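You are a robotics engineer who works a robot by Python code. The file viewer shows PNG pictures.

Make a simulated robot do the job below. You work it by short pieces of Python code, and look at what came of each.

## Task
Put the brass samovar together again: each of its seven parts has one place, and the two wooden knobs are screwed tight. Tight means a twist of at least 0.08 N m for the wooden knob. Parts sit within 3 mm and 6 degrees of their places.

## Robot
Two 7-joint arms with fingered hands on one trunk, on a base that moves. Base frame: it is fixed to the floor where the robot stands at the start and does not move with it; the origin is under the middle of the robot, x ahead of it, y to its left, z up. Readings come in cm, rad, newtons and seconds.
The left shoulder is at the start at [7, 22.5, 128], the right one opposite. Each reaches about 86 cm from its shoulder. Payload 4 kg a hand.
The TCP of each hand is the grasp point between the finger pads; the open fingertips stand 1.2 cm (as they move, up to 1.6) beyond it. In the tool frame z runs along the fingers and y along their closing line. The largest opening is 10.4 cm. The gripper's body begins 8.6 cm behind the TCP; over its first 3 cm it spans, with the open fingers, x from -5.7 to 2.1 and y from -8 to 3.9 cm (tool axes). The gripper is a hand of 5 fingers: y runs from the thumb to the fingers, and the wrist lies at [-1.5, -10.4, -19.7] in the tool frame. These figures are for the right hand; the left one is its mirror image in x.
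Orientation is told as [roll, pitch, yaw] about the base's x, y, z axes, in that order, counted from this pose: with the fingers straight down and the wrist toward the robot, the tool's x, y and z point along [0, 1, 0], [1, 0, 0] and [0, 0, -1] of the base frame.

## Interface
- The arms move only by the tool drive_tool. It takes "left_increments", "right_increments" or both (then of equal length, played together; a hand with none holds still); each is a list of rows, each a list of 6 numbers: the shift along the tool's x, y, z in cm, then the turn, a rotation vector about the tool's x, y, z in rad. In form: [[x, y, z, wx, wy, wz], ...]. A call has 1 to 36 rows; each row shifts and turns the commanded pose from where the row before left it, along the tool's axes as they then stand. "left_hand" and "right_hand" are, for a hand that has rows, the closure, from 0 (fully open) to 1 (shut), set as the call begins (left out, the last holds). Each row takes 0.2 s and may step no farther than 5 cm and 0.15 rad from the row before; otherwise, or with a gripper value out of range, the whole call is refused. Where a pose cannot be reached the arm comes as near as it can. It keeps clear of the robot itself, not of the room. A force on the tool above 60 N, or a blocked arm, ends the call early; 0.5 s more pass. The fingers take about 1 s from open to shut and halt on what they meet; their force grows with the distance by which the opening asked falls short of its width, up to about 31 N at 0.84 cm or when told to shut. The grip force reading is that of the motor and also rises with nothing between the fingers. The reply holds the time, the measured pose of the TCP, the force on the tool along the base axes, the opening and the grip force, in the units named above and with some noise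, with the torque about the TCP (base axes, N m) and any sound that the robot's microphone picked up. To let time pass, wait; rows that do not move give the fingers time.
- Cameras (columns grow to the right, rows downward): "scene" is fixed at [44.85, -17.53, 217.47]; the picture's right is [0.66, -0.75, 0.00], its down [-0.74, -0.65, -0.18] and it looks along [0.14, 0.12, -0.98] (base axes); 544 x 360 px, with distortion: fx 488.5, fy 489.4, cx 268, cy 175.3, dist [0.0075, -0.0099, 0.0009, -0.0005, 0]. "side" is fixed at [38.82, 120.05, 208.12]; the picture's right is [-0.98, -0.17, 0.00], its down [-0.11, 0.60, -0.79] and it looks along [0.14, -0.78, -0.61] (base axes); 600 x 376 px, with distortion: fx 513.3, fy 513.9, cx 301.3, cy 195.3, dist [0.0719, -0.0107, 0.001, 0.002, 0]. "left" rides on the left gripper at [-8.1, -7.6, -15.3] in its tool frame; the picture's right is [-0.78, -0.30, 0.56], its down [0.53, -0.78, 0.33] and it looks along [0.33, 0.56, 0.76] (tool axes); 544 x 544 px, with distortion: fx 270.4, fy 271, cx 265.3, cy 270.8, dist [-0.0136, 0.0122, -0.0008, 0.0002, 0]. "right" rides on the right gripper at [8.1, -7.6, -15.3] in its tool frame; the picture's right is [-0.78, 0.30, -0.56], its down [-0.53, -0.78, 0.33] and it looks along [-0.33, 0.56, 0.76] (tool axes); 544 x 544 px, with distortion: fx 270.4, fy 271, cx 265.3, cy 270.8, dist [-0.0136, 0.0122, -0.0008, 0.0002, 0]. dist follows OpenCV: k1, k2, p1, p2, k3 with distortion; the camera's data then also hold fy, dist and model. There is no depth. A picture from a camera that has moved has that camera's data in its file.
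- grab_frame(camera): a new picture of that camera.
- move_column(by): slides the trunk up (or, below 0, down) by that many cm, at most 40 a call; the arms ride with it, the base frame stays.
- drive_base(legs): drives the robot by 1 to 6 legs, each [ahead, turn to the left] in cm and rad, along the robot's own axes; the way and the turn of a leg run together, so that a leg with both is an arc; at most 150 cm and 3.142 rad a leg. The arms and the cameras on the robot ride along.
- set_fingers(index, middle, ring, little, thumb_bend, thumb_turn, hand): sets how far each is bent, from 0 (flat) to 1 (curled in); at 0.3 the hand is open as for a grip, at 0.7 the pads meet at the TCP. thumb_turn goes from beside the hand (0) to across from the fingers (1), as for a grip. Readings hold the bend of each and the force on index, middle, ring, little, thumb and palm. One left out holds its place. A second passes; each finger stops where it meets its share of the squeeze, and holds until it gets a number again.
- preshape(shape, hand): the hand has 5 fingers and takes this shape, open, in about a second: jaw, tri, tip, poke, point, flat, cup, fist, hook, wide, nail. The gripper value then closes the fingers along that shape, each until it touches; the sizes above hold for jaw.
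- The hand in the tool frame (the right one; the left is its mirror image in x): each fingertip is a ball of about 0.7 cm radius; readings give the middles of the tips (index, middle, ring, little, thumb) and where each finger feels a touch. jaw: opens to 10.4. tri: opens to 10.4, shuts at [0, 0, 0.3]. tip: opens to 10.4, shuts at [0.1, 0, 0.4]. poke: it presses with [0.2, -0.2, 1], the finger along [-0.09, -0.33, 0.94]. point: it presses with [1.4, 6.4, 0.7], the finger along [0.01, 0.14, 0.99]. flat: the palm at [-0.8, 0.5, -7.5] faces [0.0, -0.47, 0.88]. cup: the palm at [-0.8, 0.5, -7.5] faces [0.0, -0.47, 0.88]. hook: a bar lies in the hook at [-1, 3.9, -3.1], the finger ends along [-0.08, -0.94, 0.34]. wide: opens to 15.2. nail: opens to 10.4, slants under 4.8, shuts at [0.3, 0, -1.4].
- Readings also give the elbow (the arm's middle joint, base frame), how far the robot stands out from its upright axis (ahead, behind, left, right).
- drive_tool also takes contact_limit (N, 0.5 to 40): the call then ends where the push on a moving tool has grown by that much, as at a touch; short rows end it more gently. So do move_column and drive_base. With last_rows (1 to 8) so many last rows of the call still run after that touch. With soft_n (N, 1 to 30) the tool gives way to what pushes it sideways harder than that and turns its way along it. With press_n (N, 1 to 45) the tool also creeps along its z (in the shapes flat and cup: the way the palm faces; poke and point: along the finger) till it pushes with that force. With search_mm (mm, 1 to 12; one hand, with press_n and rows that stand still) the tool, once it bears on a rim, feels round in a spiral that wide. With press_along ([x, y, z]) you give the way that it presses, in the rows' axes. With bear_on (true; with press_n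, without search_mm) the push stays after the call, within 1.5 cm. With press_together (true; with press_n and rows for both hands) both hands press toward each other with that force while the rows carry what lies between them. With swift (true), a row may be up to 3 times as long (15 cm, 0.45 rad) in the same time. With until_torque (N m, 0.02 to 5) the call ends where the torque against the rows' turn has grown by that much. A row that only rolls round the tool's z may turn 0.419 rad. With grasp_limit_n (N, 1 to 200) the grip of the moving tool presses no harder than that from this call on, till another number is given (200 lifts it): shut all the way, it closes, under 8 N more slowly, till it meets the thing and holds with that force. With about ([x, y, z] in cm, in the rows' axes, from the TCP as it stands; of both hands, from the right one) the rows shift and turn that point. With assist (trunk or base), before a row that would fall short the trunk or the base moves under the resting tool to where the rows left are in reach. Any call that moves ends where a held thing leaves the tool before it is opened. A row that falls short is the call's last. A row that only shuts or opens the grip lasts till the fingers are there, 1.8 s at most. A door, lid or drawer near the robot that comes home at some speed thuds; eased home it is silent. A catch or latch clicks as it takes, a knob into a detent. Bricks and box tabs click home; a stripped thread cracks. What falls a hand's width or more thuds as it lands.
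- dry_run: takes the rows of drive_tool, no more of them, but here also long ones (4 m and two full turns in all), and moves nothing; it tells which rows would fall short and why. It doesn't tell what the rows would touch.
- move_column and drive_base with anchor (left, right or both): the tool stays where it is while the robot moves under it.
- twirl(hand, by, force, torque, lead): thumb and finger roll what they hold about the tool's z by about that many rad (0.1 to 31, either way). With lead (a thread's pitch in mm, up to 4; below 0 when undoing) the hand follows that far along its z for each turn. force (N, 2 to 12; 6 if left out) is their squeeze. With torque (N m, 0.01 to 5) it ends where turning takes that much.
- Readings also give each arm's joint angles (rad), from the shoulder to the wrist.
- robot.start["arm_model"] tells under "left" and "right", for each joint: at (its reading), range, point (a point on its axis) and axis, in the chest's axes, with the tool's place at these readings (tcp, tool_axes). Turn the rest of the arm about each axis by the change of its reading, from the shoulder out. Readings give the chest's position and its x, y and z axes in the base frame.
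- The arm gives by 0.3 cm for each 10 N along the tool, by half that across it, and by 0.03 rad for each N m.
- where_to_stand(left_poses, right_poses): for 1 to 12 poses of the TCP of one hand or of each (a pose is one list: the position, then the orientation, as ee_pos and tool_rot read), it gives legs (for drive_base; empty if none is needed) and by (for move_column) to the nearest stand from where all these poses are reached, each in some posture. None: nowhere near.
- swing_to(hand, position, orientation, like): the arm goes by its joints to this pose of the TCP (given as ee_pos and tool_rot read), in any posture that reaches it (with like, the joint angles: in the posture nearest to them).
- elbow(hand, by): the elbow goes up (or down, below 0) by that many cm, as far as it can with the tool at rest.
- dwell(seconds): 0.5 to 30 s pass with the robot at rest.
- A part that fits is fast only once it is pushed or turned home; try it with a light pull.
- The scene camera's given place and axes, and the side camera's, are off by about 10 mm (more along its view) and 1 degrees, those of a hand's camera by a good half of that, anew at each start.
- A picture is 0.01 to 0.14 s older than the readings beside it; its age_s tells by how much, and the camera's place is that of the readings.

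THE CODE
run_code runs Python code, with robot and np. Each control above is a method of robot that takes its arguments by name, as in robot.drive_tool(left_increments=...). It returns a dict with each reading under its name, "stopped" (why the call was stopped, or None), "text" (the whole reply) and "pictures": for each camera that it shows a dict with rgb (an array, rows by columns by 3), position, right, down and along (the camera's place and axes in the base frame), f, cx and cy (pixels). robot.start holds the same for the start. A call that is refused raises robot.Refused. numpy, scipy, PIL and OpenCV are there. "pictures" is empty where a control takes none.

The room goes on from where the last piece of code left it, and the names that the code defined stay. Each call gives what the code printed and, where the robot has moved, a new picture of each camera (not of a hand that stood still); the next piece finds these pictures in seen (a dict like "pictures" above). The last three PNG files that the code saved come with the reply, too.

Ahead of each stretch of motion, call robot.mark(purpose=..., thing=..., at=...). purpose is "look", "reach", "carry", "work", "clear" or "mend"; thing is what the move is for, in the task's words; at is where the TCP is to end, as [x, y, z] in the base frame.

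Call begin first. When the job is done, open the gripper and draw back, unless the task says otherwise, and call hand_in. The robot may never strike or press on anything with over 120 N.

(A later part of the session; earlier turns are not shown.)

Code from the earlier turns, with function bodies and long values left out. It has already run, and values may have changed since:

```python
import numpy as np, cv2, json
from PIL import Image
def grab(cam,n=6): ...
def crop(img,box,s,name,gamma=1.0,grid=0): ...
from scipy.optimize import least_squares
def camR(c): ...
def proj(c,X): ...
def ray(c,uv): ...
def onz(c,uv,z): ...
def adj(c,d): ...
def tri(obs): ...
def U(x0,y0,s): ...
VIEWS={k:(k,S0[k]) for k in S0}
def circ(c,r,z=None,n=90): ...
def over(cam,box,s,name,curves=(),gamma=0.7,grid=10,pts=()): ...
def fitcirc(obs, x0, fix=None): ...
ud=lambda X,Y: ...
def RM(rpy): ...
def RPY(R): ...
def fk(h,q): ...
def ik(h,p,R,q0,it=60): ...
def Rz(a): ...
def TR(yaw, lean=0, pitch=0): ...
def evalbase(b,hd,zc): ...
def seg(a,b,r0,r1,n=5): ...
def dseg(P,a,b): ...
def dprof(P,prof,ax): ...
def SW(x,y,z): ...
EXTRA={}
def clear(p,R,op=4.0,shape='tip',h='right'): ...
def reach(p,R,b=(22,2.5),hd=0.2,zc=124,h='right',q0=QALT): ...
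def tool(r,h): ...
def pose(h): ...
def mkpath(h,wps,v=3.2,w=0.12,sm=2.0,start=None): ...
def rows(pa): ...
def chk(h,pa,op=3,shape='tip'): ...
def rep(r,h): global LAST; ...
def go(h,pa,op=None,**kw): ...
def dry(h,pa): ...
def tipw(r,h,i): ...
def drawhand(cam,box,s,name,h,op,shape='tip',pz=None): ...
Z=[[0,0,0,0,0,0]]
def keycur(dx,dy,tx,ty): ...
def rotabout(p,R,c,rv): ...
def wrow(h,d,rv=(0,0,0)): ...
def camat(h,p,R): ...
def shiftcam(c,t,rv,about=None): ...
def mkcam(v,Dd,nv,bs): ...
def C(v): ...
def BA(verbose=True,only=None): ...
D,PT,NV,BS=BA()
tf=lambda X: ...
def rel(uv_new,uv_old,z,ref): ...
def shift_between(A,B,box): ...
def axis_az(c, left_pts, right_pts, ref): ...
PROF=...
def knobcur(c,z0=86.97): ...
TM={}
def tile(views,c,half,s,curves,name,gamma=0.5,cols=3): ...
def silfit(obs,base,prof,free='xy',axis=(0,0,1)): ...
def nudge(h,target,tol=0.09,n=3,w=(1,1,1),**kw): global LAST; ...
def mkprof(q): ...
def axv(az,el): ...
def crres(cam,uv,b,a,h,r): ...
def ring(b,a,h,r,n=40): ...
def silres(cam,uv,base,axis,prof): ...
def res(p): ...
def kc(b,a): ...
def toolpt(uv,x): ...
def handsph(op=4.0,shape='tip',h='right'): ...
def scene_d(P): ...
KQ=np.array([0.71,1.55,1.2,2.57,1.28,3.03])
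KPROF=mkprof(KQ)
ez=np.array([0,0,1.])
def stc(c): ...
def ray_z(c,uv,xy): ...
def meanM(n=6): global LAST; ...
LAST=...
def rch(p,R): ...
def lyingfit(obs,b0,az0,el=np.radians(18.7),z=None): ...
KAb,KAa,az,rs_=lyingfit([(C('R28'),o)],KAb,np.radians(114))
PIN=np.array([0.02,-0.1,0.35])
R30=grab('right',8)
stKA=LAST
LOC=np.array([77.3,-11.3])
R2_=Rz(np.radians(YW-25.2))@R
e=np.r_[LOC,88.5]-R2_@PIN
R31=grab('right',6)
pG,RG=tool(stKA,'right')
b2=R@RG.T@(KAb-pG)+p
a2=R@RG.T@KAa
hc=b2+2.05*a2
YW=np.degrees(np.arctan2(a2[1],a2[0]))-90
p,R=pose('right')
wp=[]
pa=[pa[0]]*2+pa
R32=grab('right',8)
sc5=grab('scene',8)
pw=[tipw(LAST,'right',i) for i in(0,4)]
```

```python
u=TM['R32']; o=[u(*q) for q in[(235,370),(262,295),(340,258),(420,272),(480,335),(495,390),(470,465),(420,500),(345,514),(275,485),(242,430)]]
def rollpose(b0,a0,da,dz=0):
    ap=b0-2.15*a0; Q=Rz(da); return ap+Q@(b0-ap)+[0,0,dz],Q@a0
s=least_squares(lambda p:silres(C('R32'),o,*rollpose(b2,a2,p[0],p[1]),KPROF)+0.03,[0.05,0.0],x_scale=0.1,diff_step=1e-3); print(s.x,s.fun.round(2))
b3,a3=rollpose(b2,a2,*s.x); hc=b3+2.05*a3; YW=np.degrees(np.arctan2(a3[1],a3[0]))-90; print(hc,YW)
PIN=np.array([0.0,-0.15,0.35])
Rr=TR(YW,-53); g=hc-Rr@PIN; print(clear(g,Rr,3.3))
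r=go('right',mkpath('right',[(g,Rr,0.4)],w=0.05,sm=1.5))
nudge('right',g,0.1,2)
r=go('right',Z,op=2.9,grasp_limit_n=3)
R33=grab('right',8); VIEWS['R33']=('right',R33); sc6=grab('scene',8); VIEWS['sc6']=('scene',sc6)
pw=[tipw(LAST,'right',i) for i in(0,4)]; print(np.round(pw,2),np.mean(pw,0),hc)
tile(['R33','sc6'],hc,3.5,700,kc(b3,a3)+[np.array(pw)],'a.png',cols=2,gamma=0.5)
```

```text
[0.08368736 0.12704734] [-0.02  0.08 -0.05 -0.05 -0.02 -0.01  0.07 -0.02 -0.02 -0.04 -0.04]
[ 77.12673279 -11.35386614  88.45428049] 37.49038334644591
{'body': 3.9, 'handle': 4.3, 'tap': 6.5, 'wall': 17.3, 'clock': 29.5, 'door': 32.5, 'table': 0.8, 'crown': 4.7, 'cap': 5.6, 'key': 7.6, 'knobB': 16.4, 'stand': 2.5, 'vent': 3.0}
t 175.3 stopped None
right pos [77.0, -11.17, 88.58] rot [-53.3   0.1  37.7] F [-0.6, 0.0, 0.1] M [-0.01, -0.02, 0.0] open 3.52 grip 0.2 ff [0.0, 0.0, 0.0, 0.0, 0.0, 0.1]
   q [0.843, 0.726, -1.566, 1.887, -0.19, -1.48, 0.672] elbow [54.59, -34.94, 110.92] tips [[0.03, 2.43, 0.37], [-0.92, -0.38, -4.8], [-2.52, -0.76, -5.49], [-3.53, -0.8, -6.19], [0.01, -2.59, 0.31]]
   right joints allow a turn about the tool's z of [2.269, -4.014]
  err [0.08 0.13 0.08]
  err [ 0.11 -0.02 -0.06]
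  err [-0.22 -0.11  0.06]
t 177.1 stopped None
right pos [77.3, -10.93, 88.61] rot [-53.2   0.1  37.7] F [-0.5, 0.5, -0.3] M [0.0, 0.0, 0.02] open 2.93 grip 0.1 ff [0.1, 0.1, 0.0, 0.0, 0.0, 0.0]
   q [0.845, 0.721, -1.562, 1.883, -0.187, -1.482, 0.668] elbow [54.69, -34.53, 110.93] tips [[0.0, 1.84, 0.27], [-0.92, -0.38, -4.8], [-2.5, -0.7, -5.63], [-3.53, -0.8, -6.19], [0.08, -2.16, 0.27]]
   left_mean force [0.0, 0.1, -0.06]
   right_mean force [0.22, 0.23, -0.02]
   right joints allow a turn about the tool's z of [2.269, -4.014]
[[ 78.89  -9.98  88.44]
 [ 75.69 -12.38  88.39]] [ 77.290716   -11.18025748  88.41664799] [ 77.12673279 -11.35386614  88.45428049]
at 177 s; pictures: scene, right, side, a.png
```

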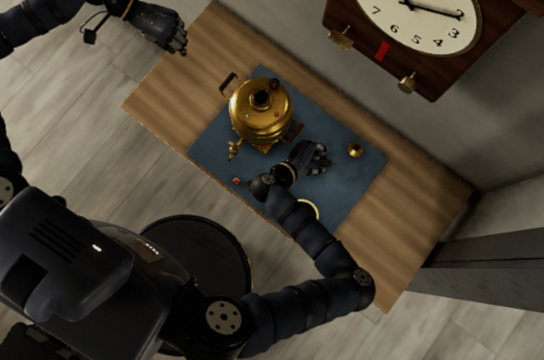

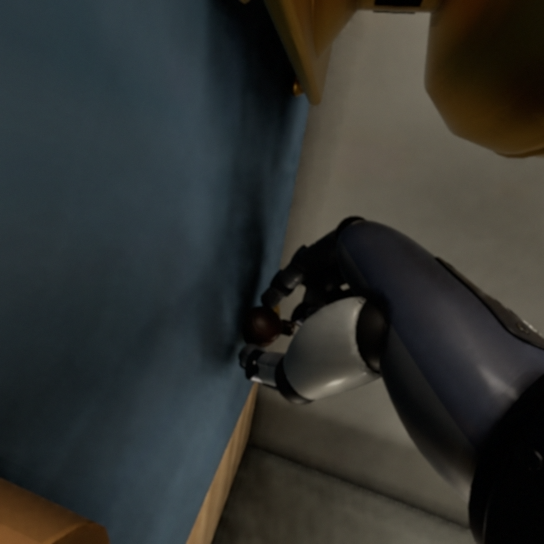

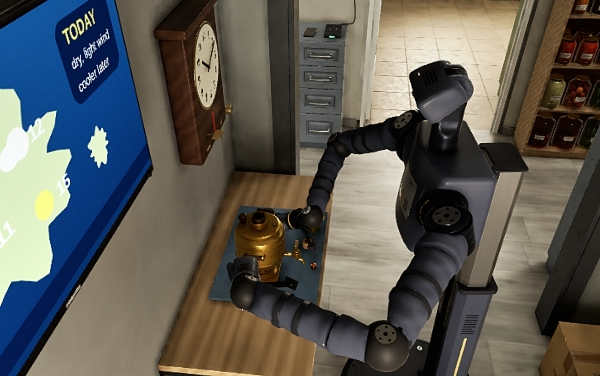

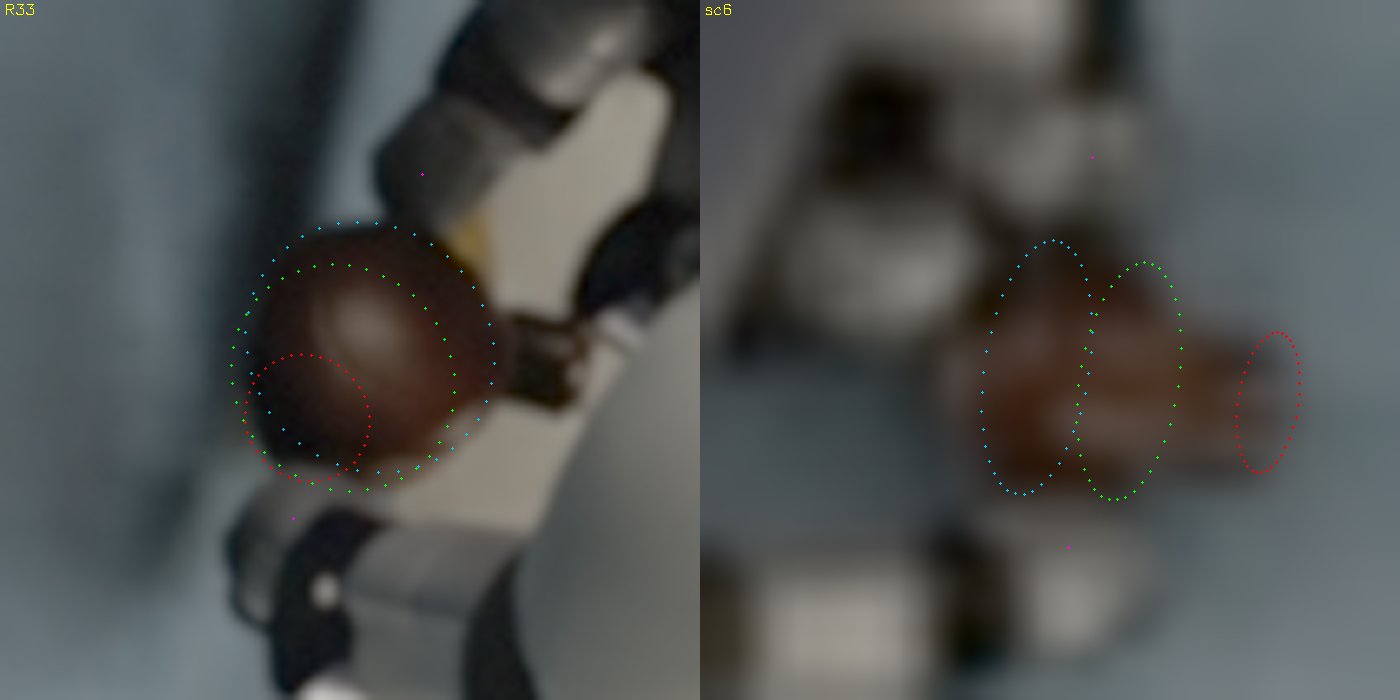

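```python
r=go('right',[wrow('right',0.12*np.r_[a3[:2],0])]+Z*4,op=0,grasp_limit_n=3.5)
R34=grab('right',8); VIEWS['R34']=('right',R34); sc7=grab('scene',10); VIEWS['sc7']=('scene',sc7); stKA=LAST
pw=[tipw(LAST,'right',i) for i in(0,4)]; print(np.round(pw,2),np.mean(pw,0),hc)
tile(['R34','sc7'],hc,3.5,700,kc(b3,a3)+[np.array(pw)],'a.png',cols=2,gamma=0.5)
```

```text
t 178.7 stopped None
right pos [77.11, -10.8, 88.73] rot [-53.3   0.1  37.7] F [-0.2, -0.2, -0.7] M [0.01, 0.0, 0.0] open 2.08 grip 3.1 ff [3.2, 0.1, 0.0, 0.1, 3.4, 0.0]
   q [0.845, 0.719, -1.562, 1.885, -0.187, -1.484, 0.668] elbow [54.69, -34.53, 110.93] tips [[0.16, 1.93, 0.43], [-0.99, -0.38, -5.46], [-2.44, -0.63, -6.11], [-3.68, -0.7, -6.73], [-0.08, -1.86, 0.23]]
   left_mean force [0.1, 0.04, -0.37]
   right_mean force [-0.08, -0.24, 0.35]
   right_touch [[-0.03, 1.45, 0.26], None, None, None, [-0.04, -1.21, 0.36]]
   right joints allow a turn about the tool's z of [2.269, -4.014]
[[ 78.79  -9.82  88.34]
 [ 75.78 -12.12  88.66]] [ 77.28447806 -10.96926038  88.50058045] [ 77.12673279 -11.35386614  88.45428049]
at 179 s; pictures: scene, right, side, a.png
```

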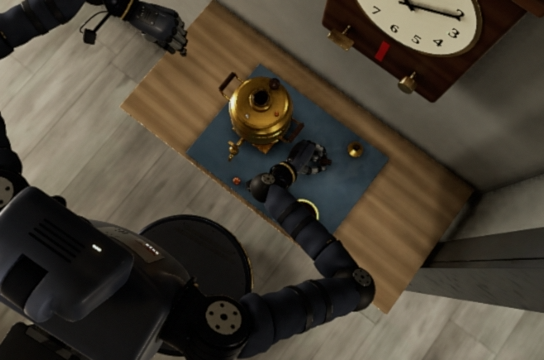

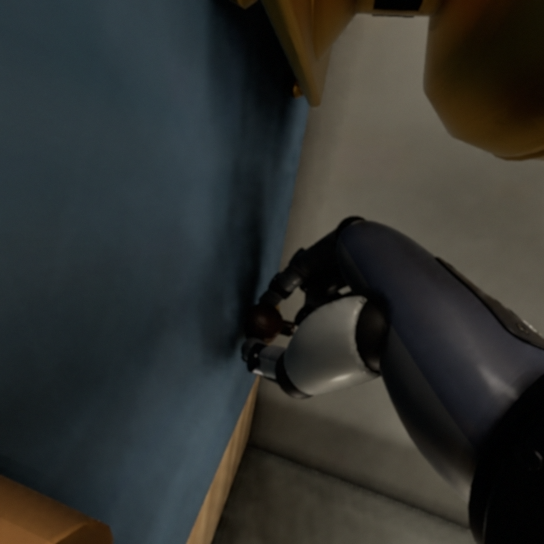

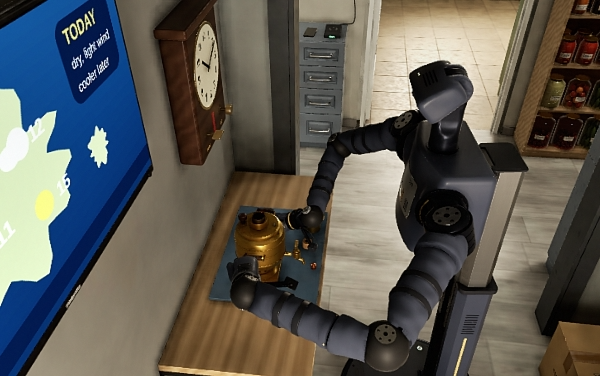

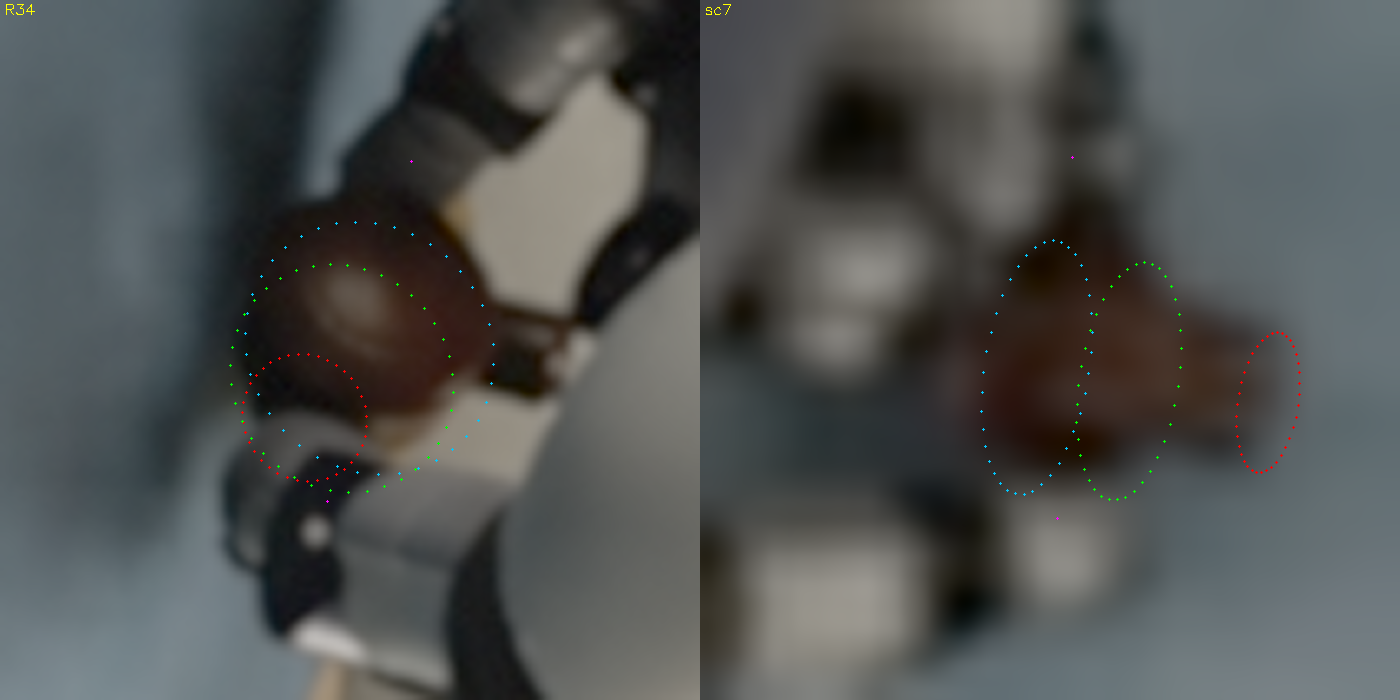

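```python
VIEWS['R35']=('right',grab('right',6))
c=C('R35')
Image.fromarray(np.clip(255*(c['rgb']/255)**0.7,0,255).astype(np.uint8)).save('a.png')
tile(['R35'],[77.3,-11.0,88.45],4.5,800,[],'b.png',gamma=0.6,cols=1)
VIEWS['sc8']=('scene',grab('scene',4))
Image.fromarray(cv2.resize(np.clip(255*(VIEWS['sc8'][1]['rgb']/255)**0.7,0,255).astype(np.uint8),None,fx=2,fy=2,interpolation=cv2.INTER_CUBIC)).save('c.png')
print(KQ,KPROF)
print(EXTRA); print(PROF)
```

```text
[0.71 1.55 1.2  2.57 1.28 3.03] [(np.float64(0.71), 0), (np.float64(0.71), np.float64(1.27)), (np.float64(1.2), np.float64(1.55)), (np.float64(1.28), np.float64(2.57)), (np.float64(0.96), np.float64(2.8)), (np.float64(0.512), np.float64(2.9747999999999997)), (0.01, np.float64(3.03))]
{'crown': <function <lambda> at 0x7f867d397c40>, 'cap': <function <lambda> at 0x7f86789e02c0>, 'key': <function <lambda> at 0x7f86789e0900>, 'knobB': <function <lambda> at 0x7f86789e0f40>, 'stand': <function <lambda> at 0x7f86789ee840>, 'vent': <function <lambda> at 0x7f86789eede0>}
[(0, 86.9), (5.5, 86.9), (5.5, 88.9), (4.5, 89.6), (4.5, 92), (7.3, 95.4), (7.7, 103.3), (7.3, 105.3), (6.3, 106.3), (6.35, 107.4), (5.8, 107.9), (2.55, 107.95), (2.55, 109.75), (1.95, 109.75), (1.95, 110.85), (0, 110.85)]
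at 179 s; pictures: a.png, b.png, c.png
```

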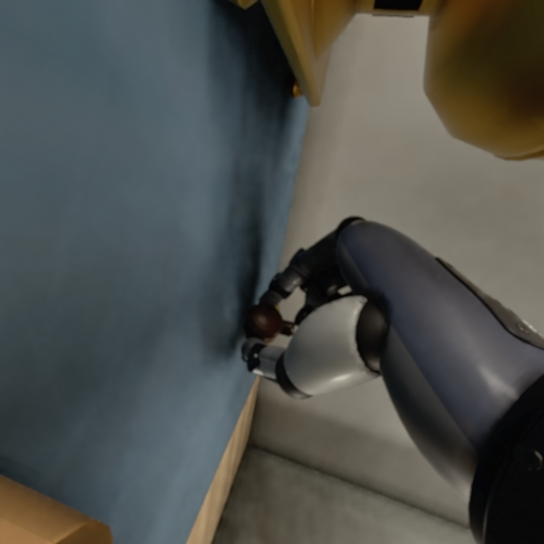

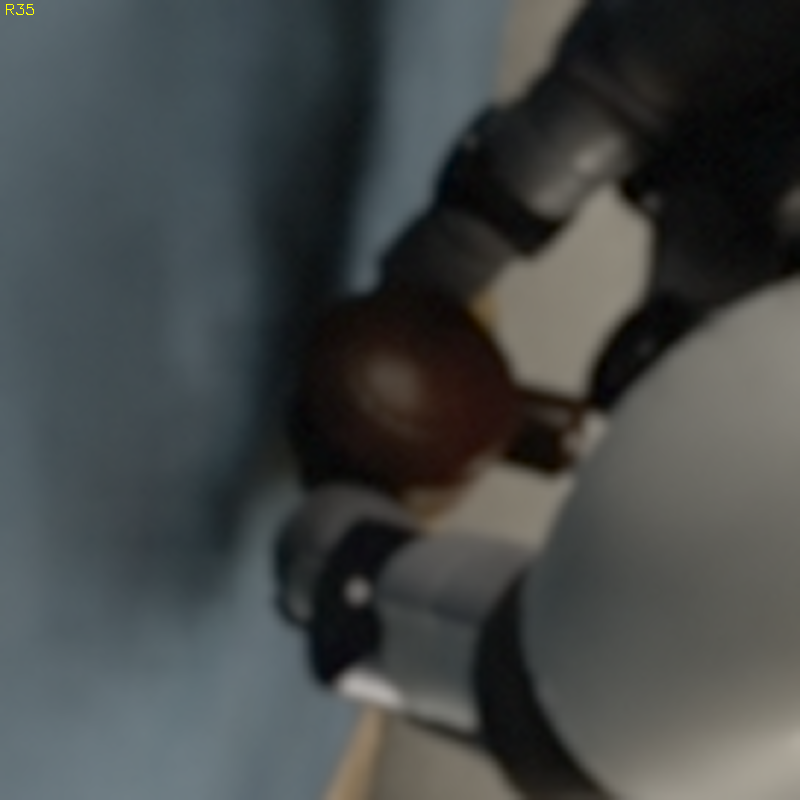

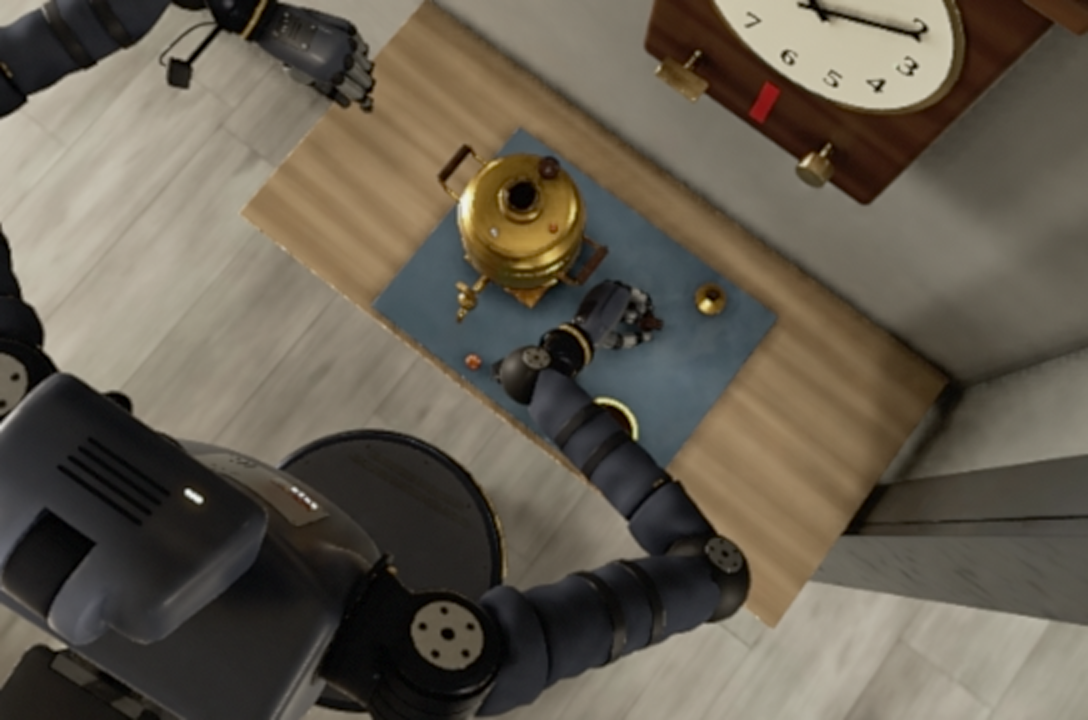

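```python
p0,R0_=pose('right')
pa=mkpath('right',[(p0+[0,0,1.6],None,0.6),(np.array([76.2,-11.0,96.0]),TR(55,18))],v=1.5,w=0.11,sm=2.0)
chk('right',pa,2.4,'tip'); dry('right',pa)
for p,R in pa[::2]: print(p.round(1),np.degrees(RPY(R)).round(0),clear(p,R,2.4,'tip'))
```

```text
17 rows; clearance {'body': 3.2, 'handle': 3.0, 'tap': 6.2, 'wall': 13.2, 'clock': 12.9, 'door': 18.2, 'table': 0.8, 'crown': 4.9, 'cap': 5.9, 'key': 7.3, 'knobB': 14.6, 'stand': 2.7, 'vent': 2.9}
every row is in reach
right fingertips at the last pose, as now bent (base frame): [[77.1, -9.4, 95.6], [78.0, -12.9, 100.8], [79.3, -14.1, 100.9], [80.3, -14.8, 101.2], [75.1, -12.5, 95.6]]
[ 77.1 -10.8  88.7] [-53.   0.  38.] {'body': 3.6, 'handle': 4.0, 'tap': 6.3, 'wall': 17.5, 'clock': 29.4, 'door': 33.0, 'table': 0.8, 'crown': 4.9, 'cap': 5.9, 'key': 7.4, 'knobB': 16.1, 'stand': 2.7, 'vent': 2.9}
[ 77.1 -10.8  89.3] [-53.   0.  38.] {'body': 3.4, 'handle': 3.7, 'tap': 6.3, 'wall': 17.5, 'clock': 28.9, 'door': 33.0, 'table': 1.4, 'crown': 5.3, 'cap': 5.9, 'key': 7.4, 'knobB': 15.8, 'stand': 3.0, 'vent': 3.3}
[ 77.1 -10.8  90.4] [-51.   0.  38.] {'body': 3.3, 'handle': 3.3, 'tap': 6.4, 'wall': 17.6, 'clock': 27.7, 'door': 33.0, 'table': 2.5, 'crown': 6.2, 'cap': 6.2, 'key': 7.8, 'knobB': 15.2, 'stand': 4.0, 'vent': 4.8}
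[ 76.9 -10.8  91.4] [-41.   2.  41.] {'body': 3.8, 'handle': 3.0, 'tap': 7.6, 'wall': 17.7, 'clock': 26.0, 'door': 32.9, 'table': 3.3, 'crown': 6.6, 'cap': 6.7, 'key': 7.5, 'knobB': 15.2, 'stand': 7.4, 'vent': 9.2}
[ 76.8 -10.9  92.3] [-29.   3.  44.] {'body': 4.7, 'handle': 3.3, 'tap': 10.6, 'wall': 16.9, 'clock': 24.4, 'door': 31.0, 'table': 4.2, 'crown': 7.2, 'cap': 7.3, 'key': 9.2, 'knobB': 14.8, 'stand': 11.4, 'vent': 14.1}
[ 76.6 -10.9  93.2] [-17.   3.  47.] {'body': 5.7, 'handle': 3.3, 'tap': 14.5, 'wall': 15.9, 'clock': 21.5, 'door': 27.4, 'table': 5.1, 'crown': 8.0, 'cap': 7.9, 'key': 12.2, 'knobB': 14.6, 'stand': 12.7, 'vent': 18.8}
[ 76.5 -10.9  94.1] [-5.  2. 50.] {'body': 6.8, 'handle': 3.5, 'tap': 17.3, 'wall': 14.9, 'clock': 18.2, 'door': 24.0, 'table': 6.0, 'crown': 8.4, 'cap': 8.7, 'key': 15.9, 'knobB': 14.8, 'stand': 13.2, 'vent': 22.1}
[ 76.3 -11.   95.1] [ 6.  2. 52.] {'body': 8.0, 'handle': 4.2, 'tap': 18.2, 'wall': 14.0, 'clock': 15.2, 'door': 21.0, 'table': 7.0, 'crown': 8.7, 'cap': 8.5, 'key': 19.6, 'knobB': 15.4, 'stand': 13.5, 'vent': 22.3}
[ 76.2 -11.   95.9] [16.  0. 55.] {'body': 8.7, 'handle': 5.2, 'tap': 18.4, 'wall': 13.3, 'clock': 13.2, 'door': 18.5, 'table': 7.8, 'crown': 9.1, 'cap': 8.3, 'key': 20.3, 'knobB': 16.0, 'stand': 13.7, 'vent': 22.3}
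at 179 s; pictures: scene, side
```

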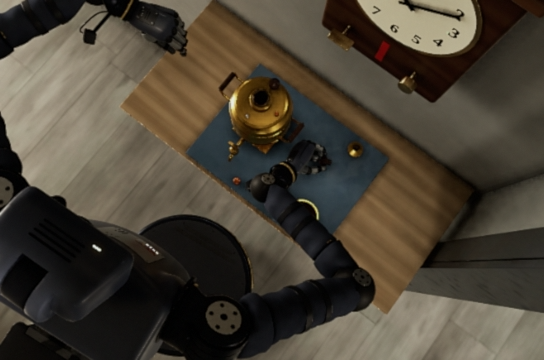

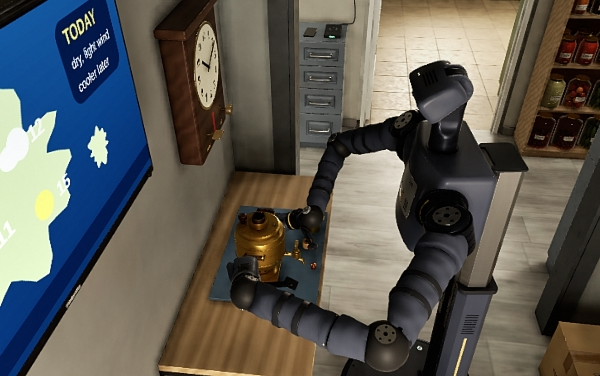

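```python
robot.mark(purpose="carry",thing="wooden knob",at=[68.8,7.9,112.0])
r=go('right',pa)
VIEWS['R36']=('right',grab('right',6))
p,R=pose('right')
tile(['R36'],p+R@PIN,4.5,800,[],'b.png',gamma=0.6,cols=1)
```

```text
t 182.6 stopped None
right pos [76.01, -11.1, 95.87] rot [18.1 -0.1 55.1] F [-0.8, -0.1, -0.1] M [0.02, 0.01, 0.04] open 2.01 grip 4.0 ff [3.3, 0.0, 0.0, 0.1, 3.3, 0.0]
   q [1.005, 1.054, -1.232, 1.607, 1.813, -0.885, -0.353] elbow [52.34, -43.0, 119.2] tips [[0.16, 1.93, 0.43], [-0.99, -0.38, -5.46], [-2.47, -0.62, -6.11], [-3.68, -0.7, -6.73], [-0.08, -1.86, 0.23]]
   right_touch [[0.01, 1.36, 0.34], None, None, None, [0.04, -1.22, 0.4]]
   right joints allow a turn about the tool's z of [3.316, -2.443]
at 183 s; pictures: scene, right, side, b.png
```

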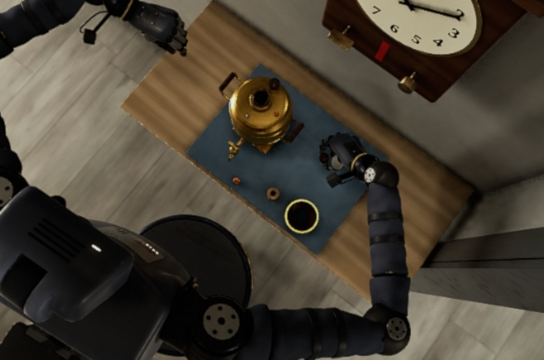

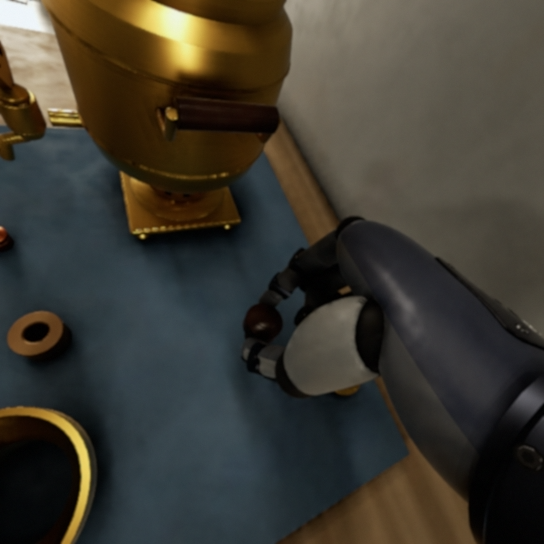

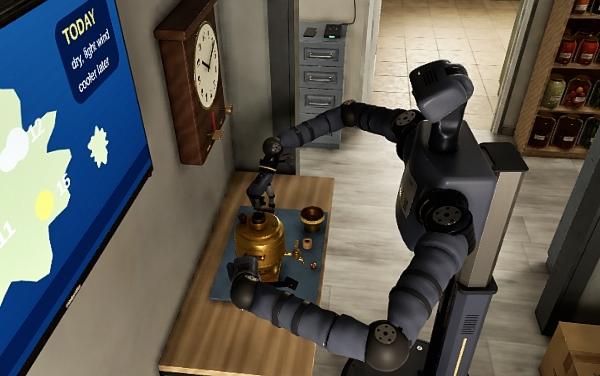

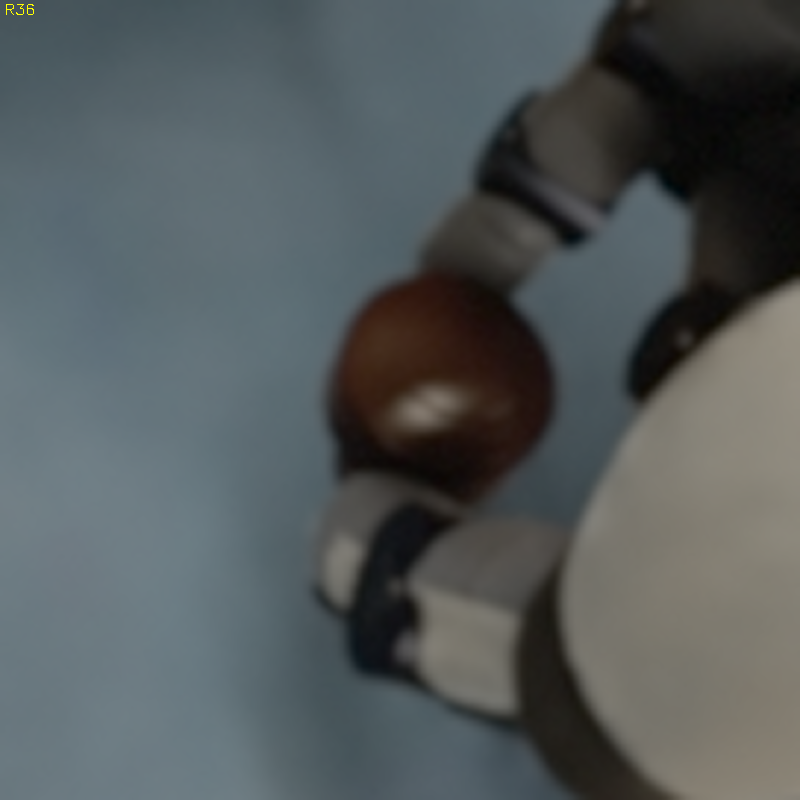

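```python
p,R=pose('right'); pin=(tipw(LAST,'right',0)+tipw(LAST,'right',4))/2; print(pin)
b=pin-2.02*ez
VIEWS['L20']=('left',grab('left',6)); NV['L20']=NV['L7']
VIEWS['sc9']=('scene',grab('scene',8)); VIEWS['sd9']=('side',grab('side',8))
tile(['R36','L20','sd9'],pin,4,520,kc(b,ez),'b.png',gamma=0.6,cols=3)
tile(['L20','sc9'],[73.5,8,108.5],8,760,[ring(np.array([68.75,7.9,107.9]),ez,0.95,0.3),ring(np.array([73.85,3.3,107.9]),ez,0.75,0.5),ring(np.array([73.55,8.02,110.8]),ez,0,1.95)]+kc(np.array([78.4,8.25,108.1]),ez),'c.png',gamma=0.6,cols=2)
```

```text
[ 75.91498058 -10.99055532  95.56880543]
at 183 s; pictures: b.png, c.png
```

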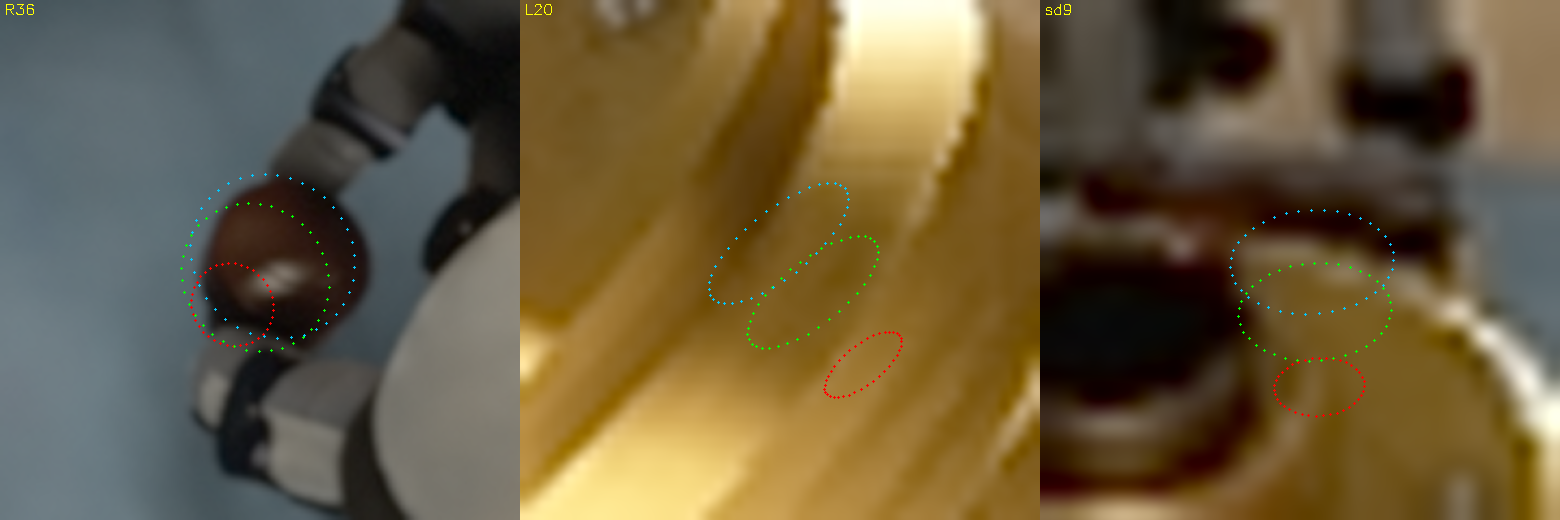

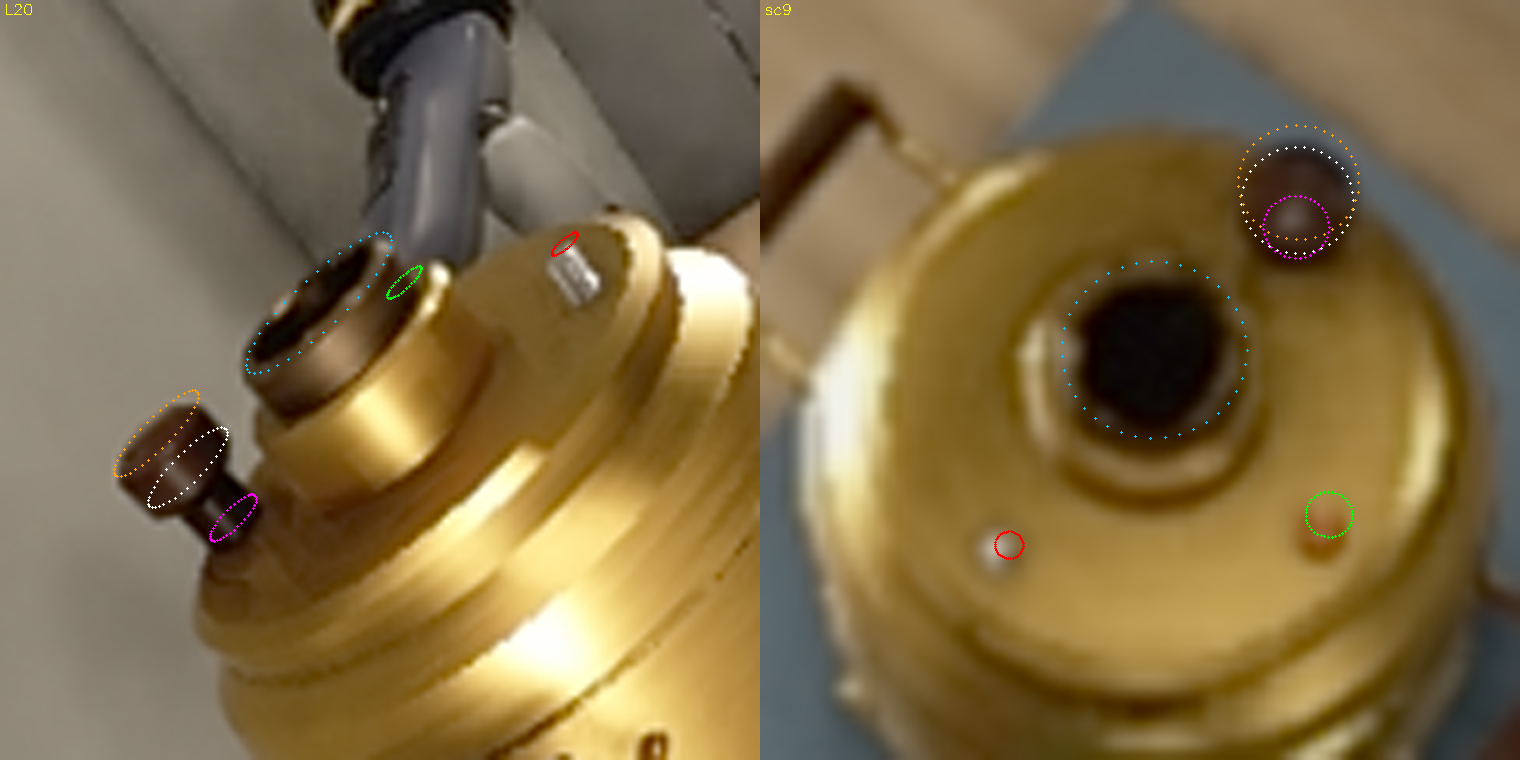

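```python
SF=np.array([68.68,8.0,108.85])
for yaw in (70,80,90,100):
    Rk=TR(yaw,18)
    t=np.array([SF[0],SF[1],108.1+2.03])-Rk@PIN
    print(yaw,t.round(2),clear(t,Rk,2.4,'tip'),clear(t,Rk,3.5,'tip')['body'])
Rk=TR(88,18)
hov=np.array([SF[0],SF[1],108.85+0.9+2.03])-Rk@np.array([0.04,0.03,0.33])
pa=mkpath('right',[(np.array([72.0,-10.0,106.5]),TR(65,18)),(np.array([69.2,-3.5,113.3]),TR(75,18)),(np.array([hov[0],4.5,113.3]),TR(85,18)),(hov,Rk,1.2)],v=2.0,w=0.1,sm=2.5)
chk('right',pa,2.4,'tip'); dry('right',pa)
for p,R in pa[::2]: print(p.round(1),np.degrees(RPY(R)).round(0),clear(p,R,2.4,'tip'))
```

```text
70 [ 68.83   8.1  110.46] {'body': 1.0, 'handle': 8.7, 'tap': 12.4, 'wall': 18.4, 'clock': 8.6, 'door': 37.8, 'table': 22.4, 'crown': 24.6, 'cap': 32.2, 'key': 8.6, 'knobB': 2.7, 'stand': 23.7, 'vent': 22.9} 1.0
80 [ 68.81   8.13 110.46] {'body': 1.0, 'handle': 8.6, 'tap': 12.5, 'wall': 18.4, 'clock': 6.4, 'door': 38.6, 'table': 22.4, 'crown': 24.6, 'cap': 32.6, 'key': 8.8, 'knobB': 2.7, 'stand': 23.8, 'vent': 23.0} 1.0
90 [ 68.79   8.15 110.46] {'body': 1.0, 'handle': 8.7, 'tap': 12.6, 'wall': 16.4, 'clock': 4.4, 'door': 39.8, 'table': 22.4, 'crown': 24.7, 'cap': 32.5, 'key': 9.0, 'knobB': 3.0, 'stand': 23.8, 'vent': 23.1} 1.0
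100 [ 68.76   8.17 110.46] {'body': 1.2, 'handle': 8.7, 'tap': 12.7, 'wall': 14.5, 'clock': 2.7, 'door': 41.2, 'table': 22.4, 'crown': 24.8, 'cap': 32.3, 'key': 9.0, 'knobB': 3.4, 'stand': 23.9, 'vent': 23.3} 1.2
21 rows; clearance {'body': 2.5, 'handle': 3.6, 'tap': 14.1, 'wall': 13.4, 'clock': 4.4, 'door': 18.0, 'table': 7.8, 'crown': 8.8, 'cap': 8.2, 'key': 10.3, 'knobB': 4.1, 'stand': 13.6, 'vent': 22.1}
every row is in reach
right fingertips at the last pose, as now bent (base frame): [[68.8, 9.9, 111.8], [71.5, 7.5, 117.0], [73.2, 7.2, 117.2], [74.4, 7.1, 117.4], [68.8, 6.2, 111.8]]
[ 76.  -11.1  95.9] [18. -0. 55.] {'body': 8.8, 'handle': 5.4, 'tap': 18.4, 'wall': 13.4, 'clock': 13.2, 'door': 18.0, 'table': 7.8, 'crown': 8.8, 'cap': 8.2, 'key': 20.3, 'knobB': 16.2, 'stand': 13.6, 'vent': 22.2}
[ 75.5 -11.   97.3] [18. -0. 56.] {'body': 8.4, 'handle': 4.8, 'tap': 18.0, 'wall': 13.9, 'clock': 12.5, 'door': 18.2, 'table': 9.3, 'crown': 8.9, 'cap': 9.7, 'key': 19.6, 'knobB': 15.6, 'stand': 13.8, 'vent': 22.1}
[ 74.2 -10.6 100.8] [18. -0. 60.] {'body': 7.5, 'handle': 3.8, 'tap': 17.6, 'wall': 15.0, 'clock': 11.3, 'door': 18.6, 'table': 12.7, 'crown': 9.8, 'cap': 13.4, 'key': 18.2, 'knobB': 14.6, 'stand': 15.0, 'vent': 22.4}
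[ 72.8 -10.2 104.3] [18. -0. 63.] {'body': 7.4, 'handle': 3.6, 'tap': 17.9, 'wall': 16.3, 'clock': 10.9, 'door': 19.1, 'table': 16.3, 'crown': 11.8, 'cap': 17.3, 'key': 17.1, 'knobB': 13.9, 'stand': 16.9, 'vent': 23.2}
[ 71.6  -9.  107.5] [18. -0. 67.] {'body': 6.9, 'handle': 3.8, 'tap': 18.0, 'wall': 17.3, 'clock': 9.9, 'door': 20.5, 'table': 19.5, 'crown': 14.4, 'cap': 20.9, 'key': 16.1, 'knobB': 12.9, 'stand': 18.9, 'vent': 24.1}
[ 70.5  -6.5 110.2] [18. -0. 70.] {'body': 5.9, 'handle': 4.4, 'tap': 17.4, 'wall': 18.2, 'clock': 8.4, 'door': 23.2, 'table': 22.1, 'crown': 17.1, 'cap': 24.5, 'key': 14.6, 'knobB': 11.4, 'stand': 20.8, 'vent': 24.7}
[ 69.5  -3.8 112.6] [18. -0. 74.] {'body': 5.6, 'handle': 6.8, 'tap': 17.2, 'wall': 18.9, 'clock': 7.7, 'door': 26.1, 'table': 24.6, 'crown': 19.9, 'cap': 28.0, 'key': 13.7, 'knobB': 10.7, 'stand': 22.8, 'vent': 25.7}
[ 69.1  -0.4 113.3] [18. -0. 79.] {'body': 4.6, 'handle': 7.8, 'tap': 16.3, 'wall': 19.0, 'clock': 7.5, 'door': 30.0, 'table': 25.3, 'crown': 21.8, 'cap': 30.0, 'key': 12.4, 'knobB': 8.4, 'stand': 23.7, 'vent': 25.8}
[ 68.9   3.4 113.3] [18. -0. 84.] {'body': 3.2, 'handle': 8.6, 'tap': 15.3, 'wall': 18.0, 'clock': 7.1, 'door': 34.2, 'table': 25.2, 'crown': 23.6, 'cap': 31.7, 'key': 11.5, 'knobB': 5.8, 'stand': 24.5, 'vent': 25.5}
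[ 68.8   6.1 112.7] [18. -0. 86.] {'body': 2.5, 'handle': 9.6, 'tap': 14.7, 'wall': 17.2, 'clock': 5.3, 'door': 37.2, 'table': 24.7, 'crown': 24.8, 'cap': 32.7, 'key': 11.0, 'knobB': 4.6, 'stand': 24.9, 'vent': 25.0}
[ 68.8   7.7 112.2] [18. -0. 88.] {'body': 2.6, 'handle': 10.0, 'tap': 14.2, 'wall': 16.8, 'clock': 4.5, 'door': 39.1, 'table': 24.1, 'crown': 25.5, 'cap': 33.3, 'key': 10.4, 'knobB': 4.1, 'stand': 25.1, 'vent': 24.6}
at 183 s; pictures: scene, side
```

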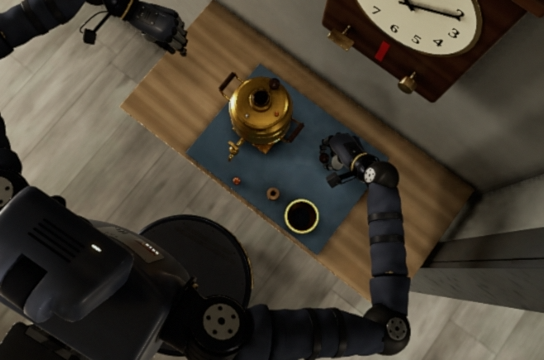

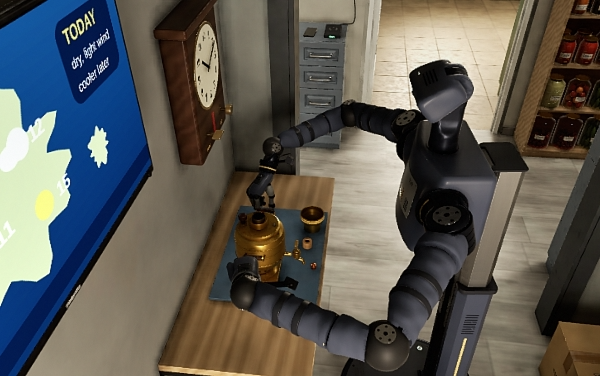

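```python
Rk=TR(85,18)
hov=np.array([SF[0],SF[1],108.85+0.9+2.03])-Rk@np.array([0.04,0.03,0.33])
pa=mkpath('right',[(np.array([72.0,-10.0,106.5]),TR(65,18)),(np.array([69.2,-3.5,113.3]),TR(75,18)),(np.array([hov[0],4.5,113.3]),TR(82,18)),(hov,Rk,1.2)],v=2.0,w=0.1,sm=2.5)
r=go('right',pa); print(hov)
VIEWS['R37']=('right',grab('right',6)); VIEWS['L21']=('left',grab('left',8)); NV['L21']=NV['L7']
pin=(tipw(LAST,'right',0)+tipw(LAST,'right',4))/2; print(pin)
tile(['R37','L21'],pin-1.5*ez,3.5,760,kc(pin-2.02*ez,ez)+[ring(SF,ez,0,0.3),ring(SF,ez,-0.95,0.3)],'b.png',gamma=0.6,cols=2)
tile(['R37','L21'],pin-1.5*ez,3.5,760,[],'c.png',gamma=0.6,cols=2)
```

```text
t 187.1 stopped None
right pos [68.87, 8.04, 112.04] rot [17.7  0.  84.7] F [0.6, 0.5, 0.4] M [0.03, -0.01, -0.01] open 2.01 grip 3.4 ff [3.3, 0.1, 0.0, 0.1, 3.3, 0.0]
   q [1.367, 0.613, -1.222, 1.642, 1.862, -1.255, -0.215] elbow [61.98, -30.3, 123.35] tips [[0.16, 1.93, 0.43], [-0.99, -0.38, -5.46], [-2.47, -0.62, -6.11], [-3.68, -0.7, -6.73], [-0.08, -1.86, 0.23]]
   right_touch [[0.08, 1.39, 0.29], None, None, None, [0.13, -1.27, 0.31]]
   right joints allow a turn about the tool's z of [3.665, -1.571]
[ 68.81687039   7.9579108  112.08148797]
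[ 68.73537838   8.08767961 111.73779366]
at 187 s; pictures: scene, right, side, b.png, c.png
```

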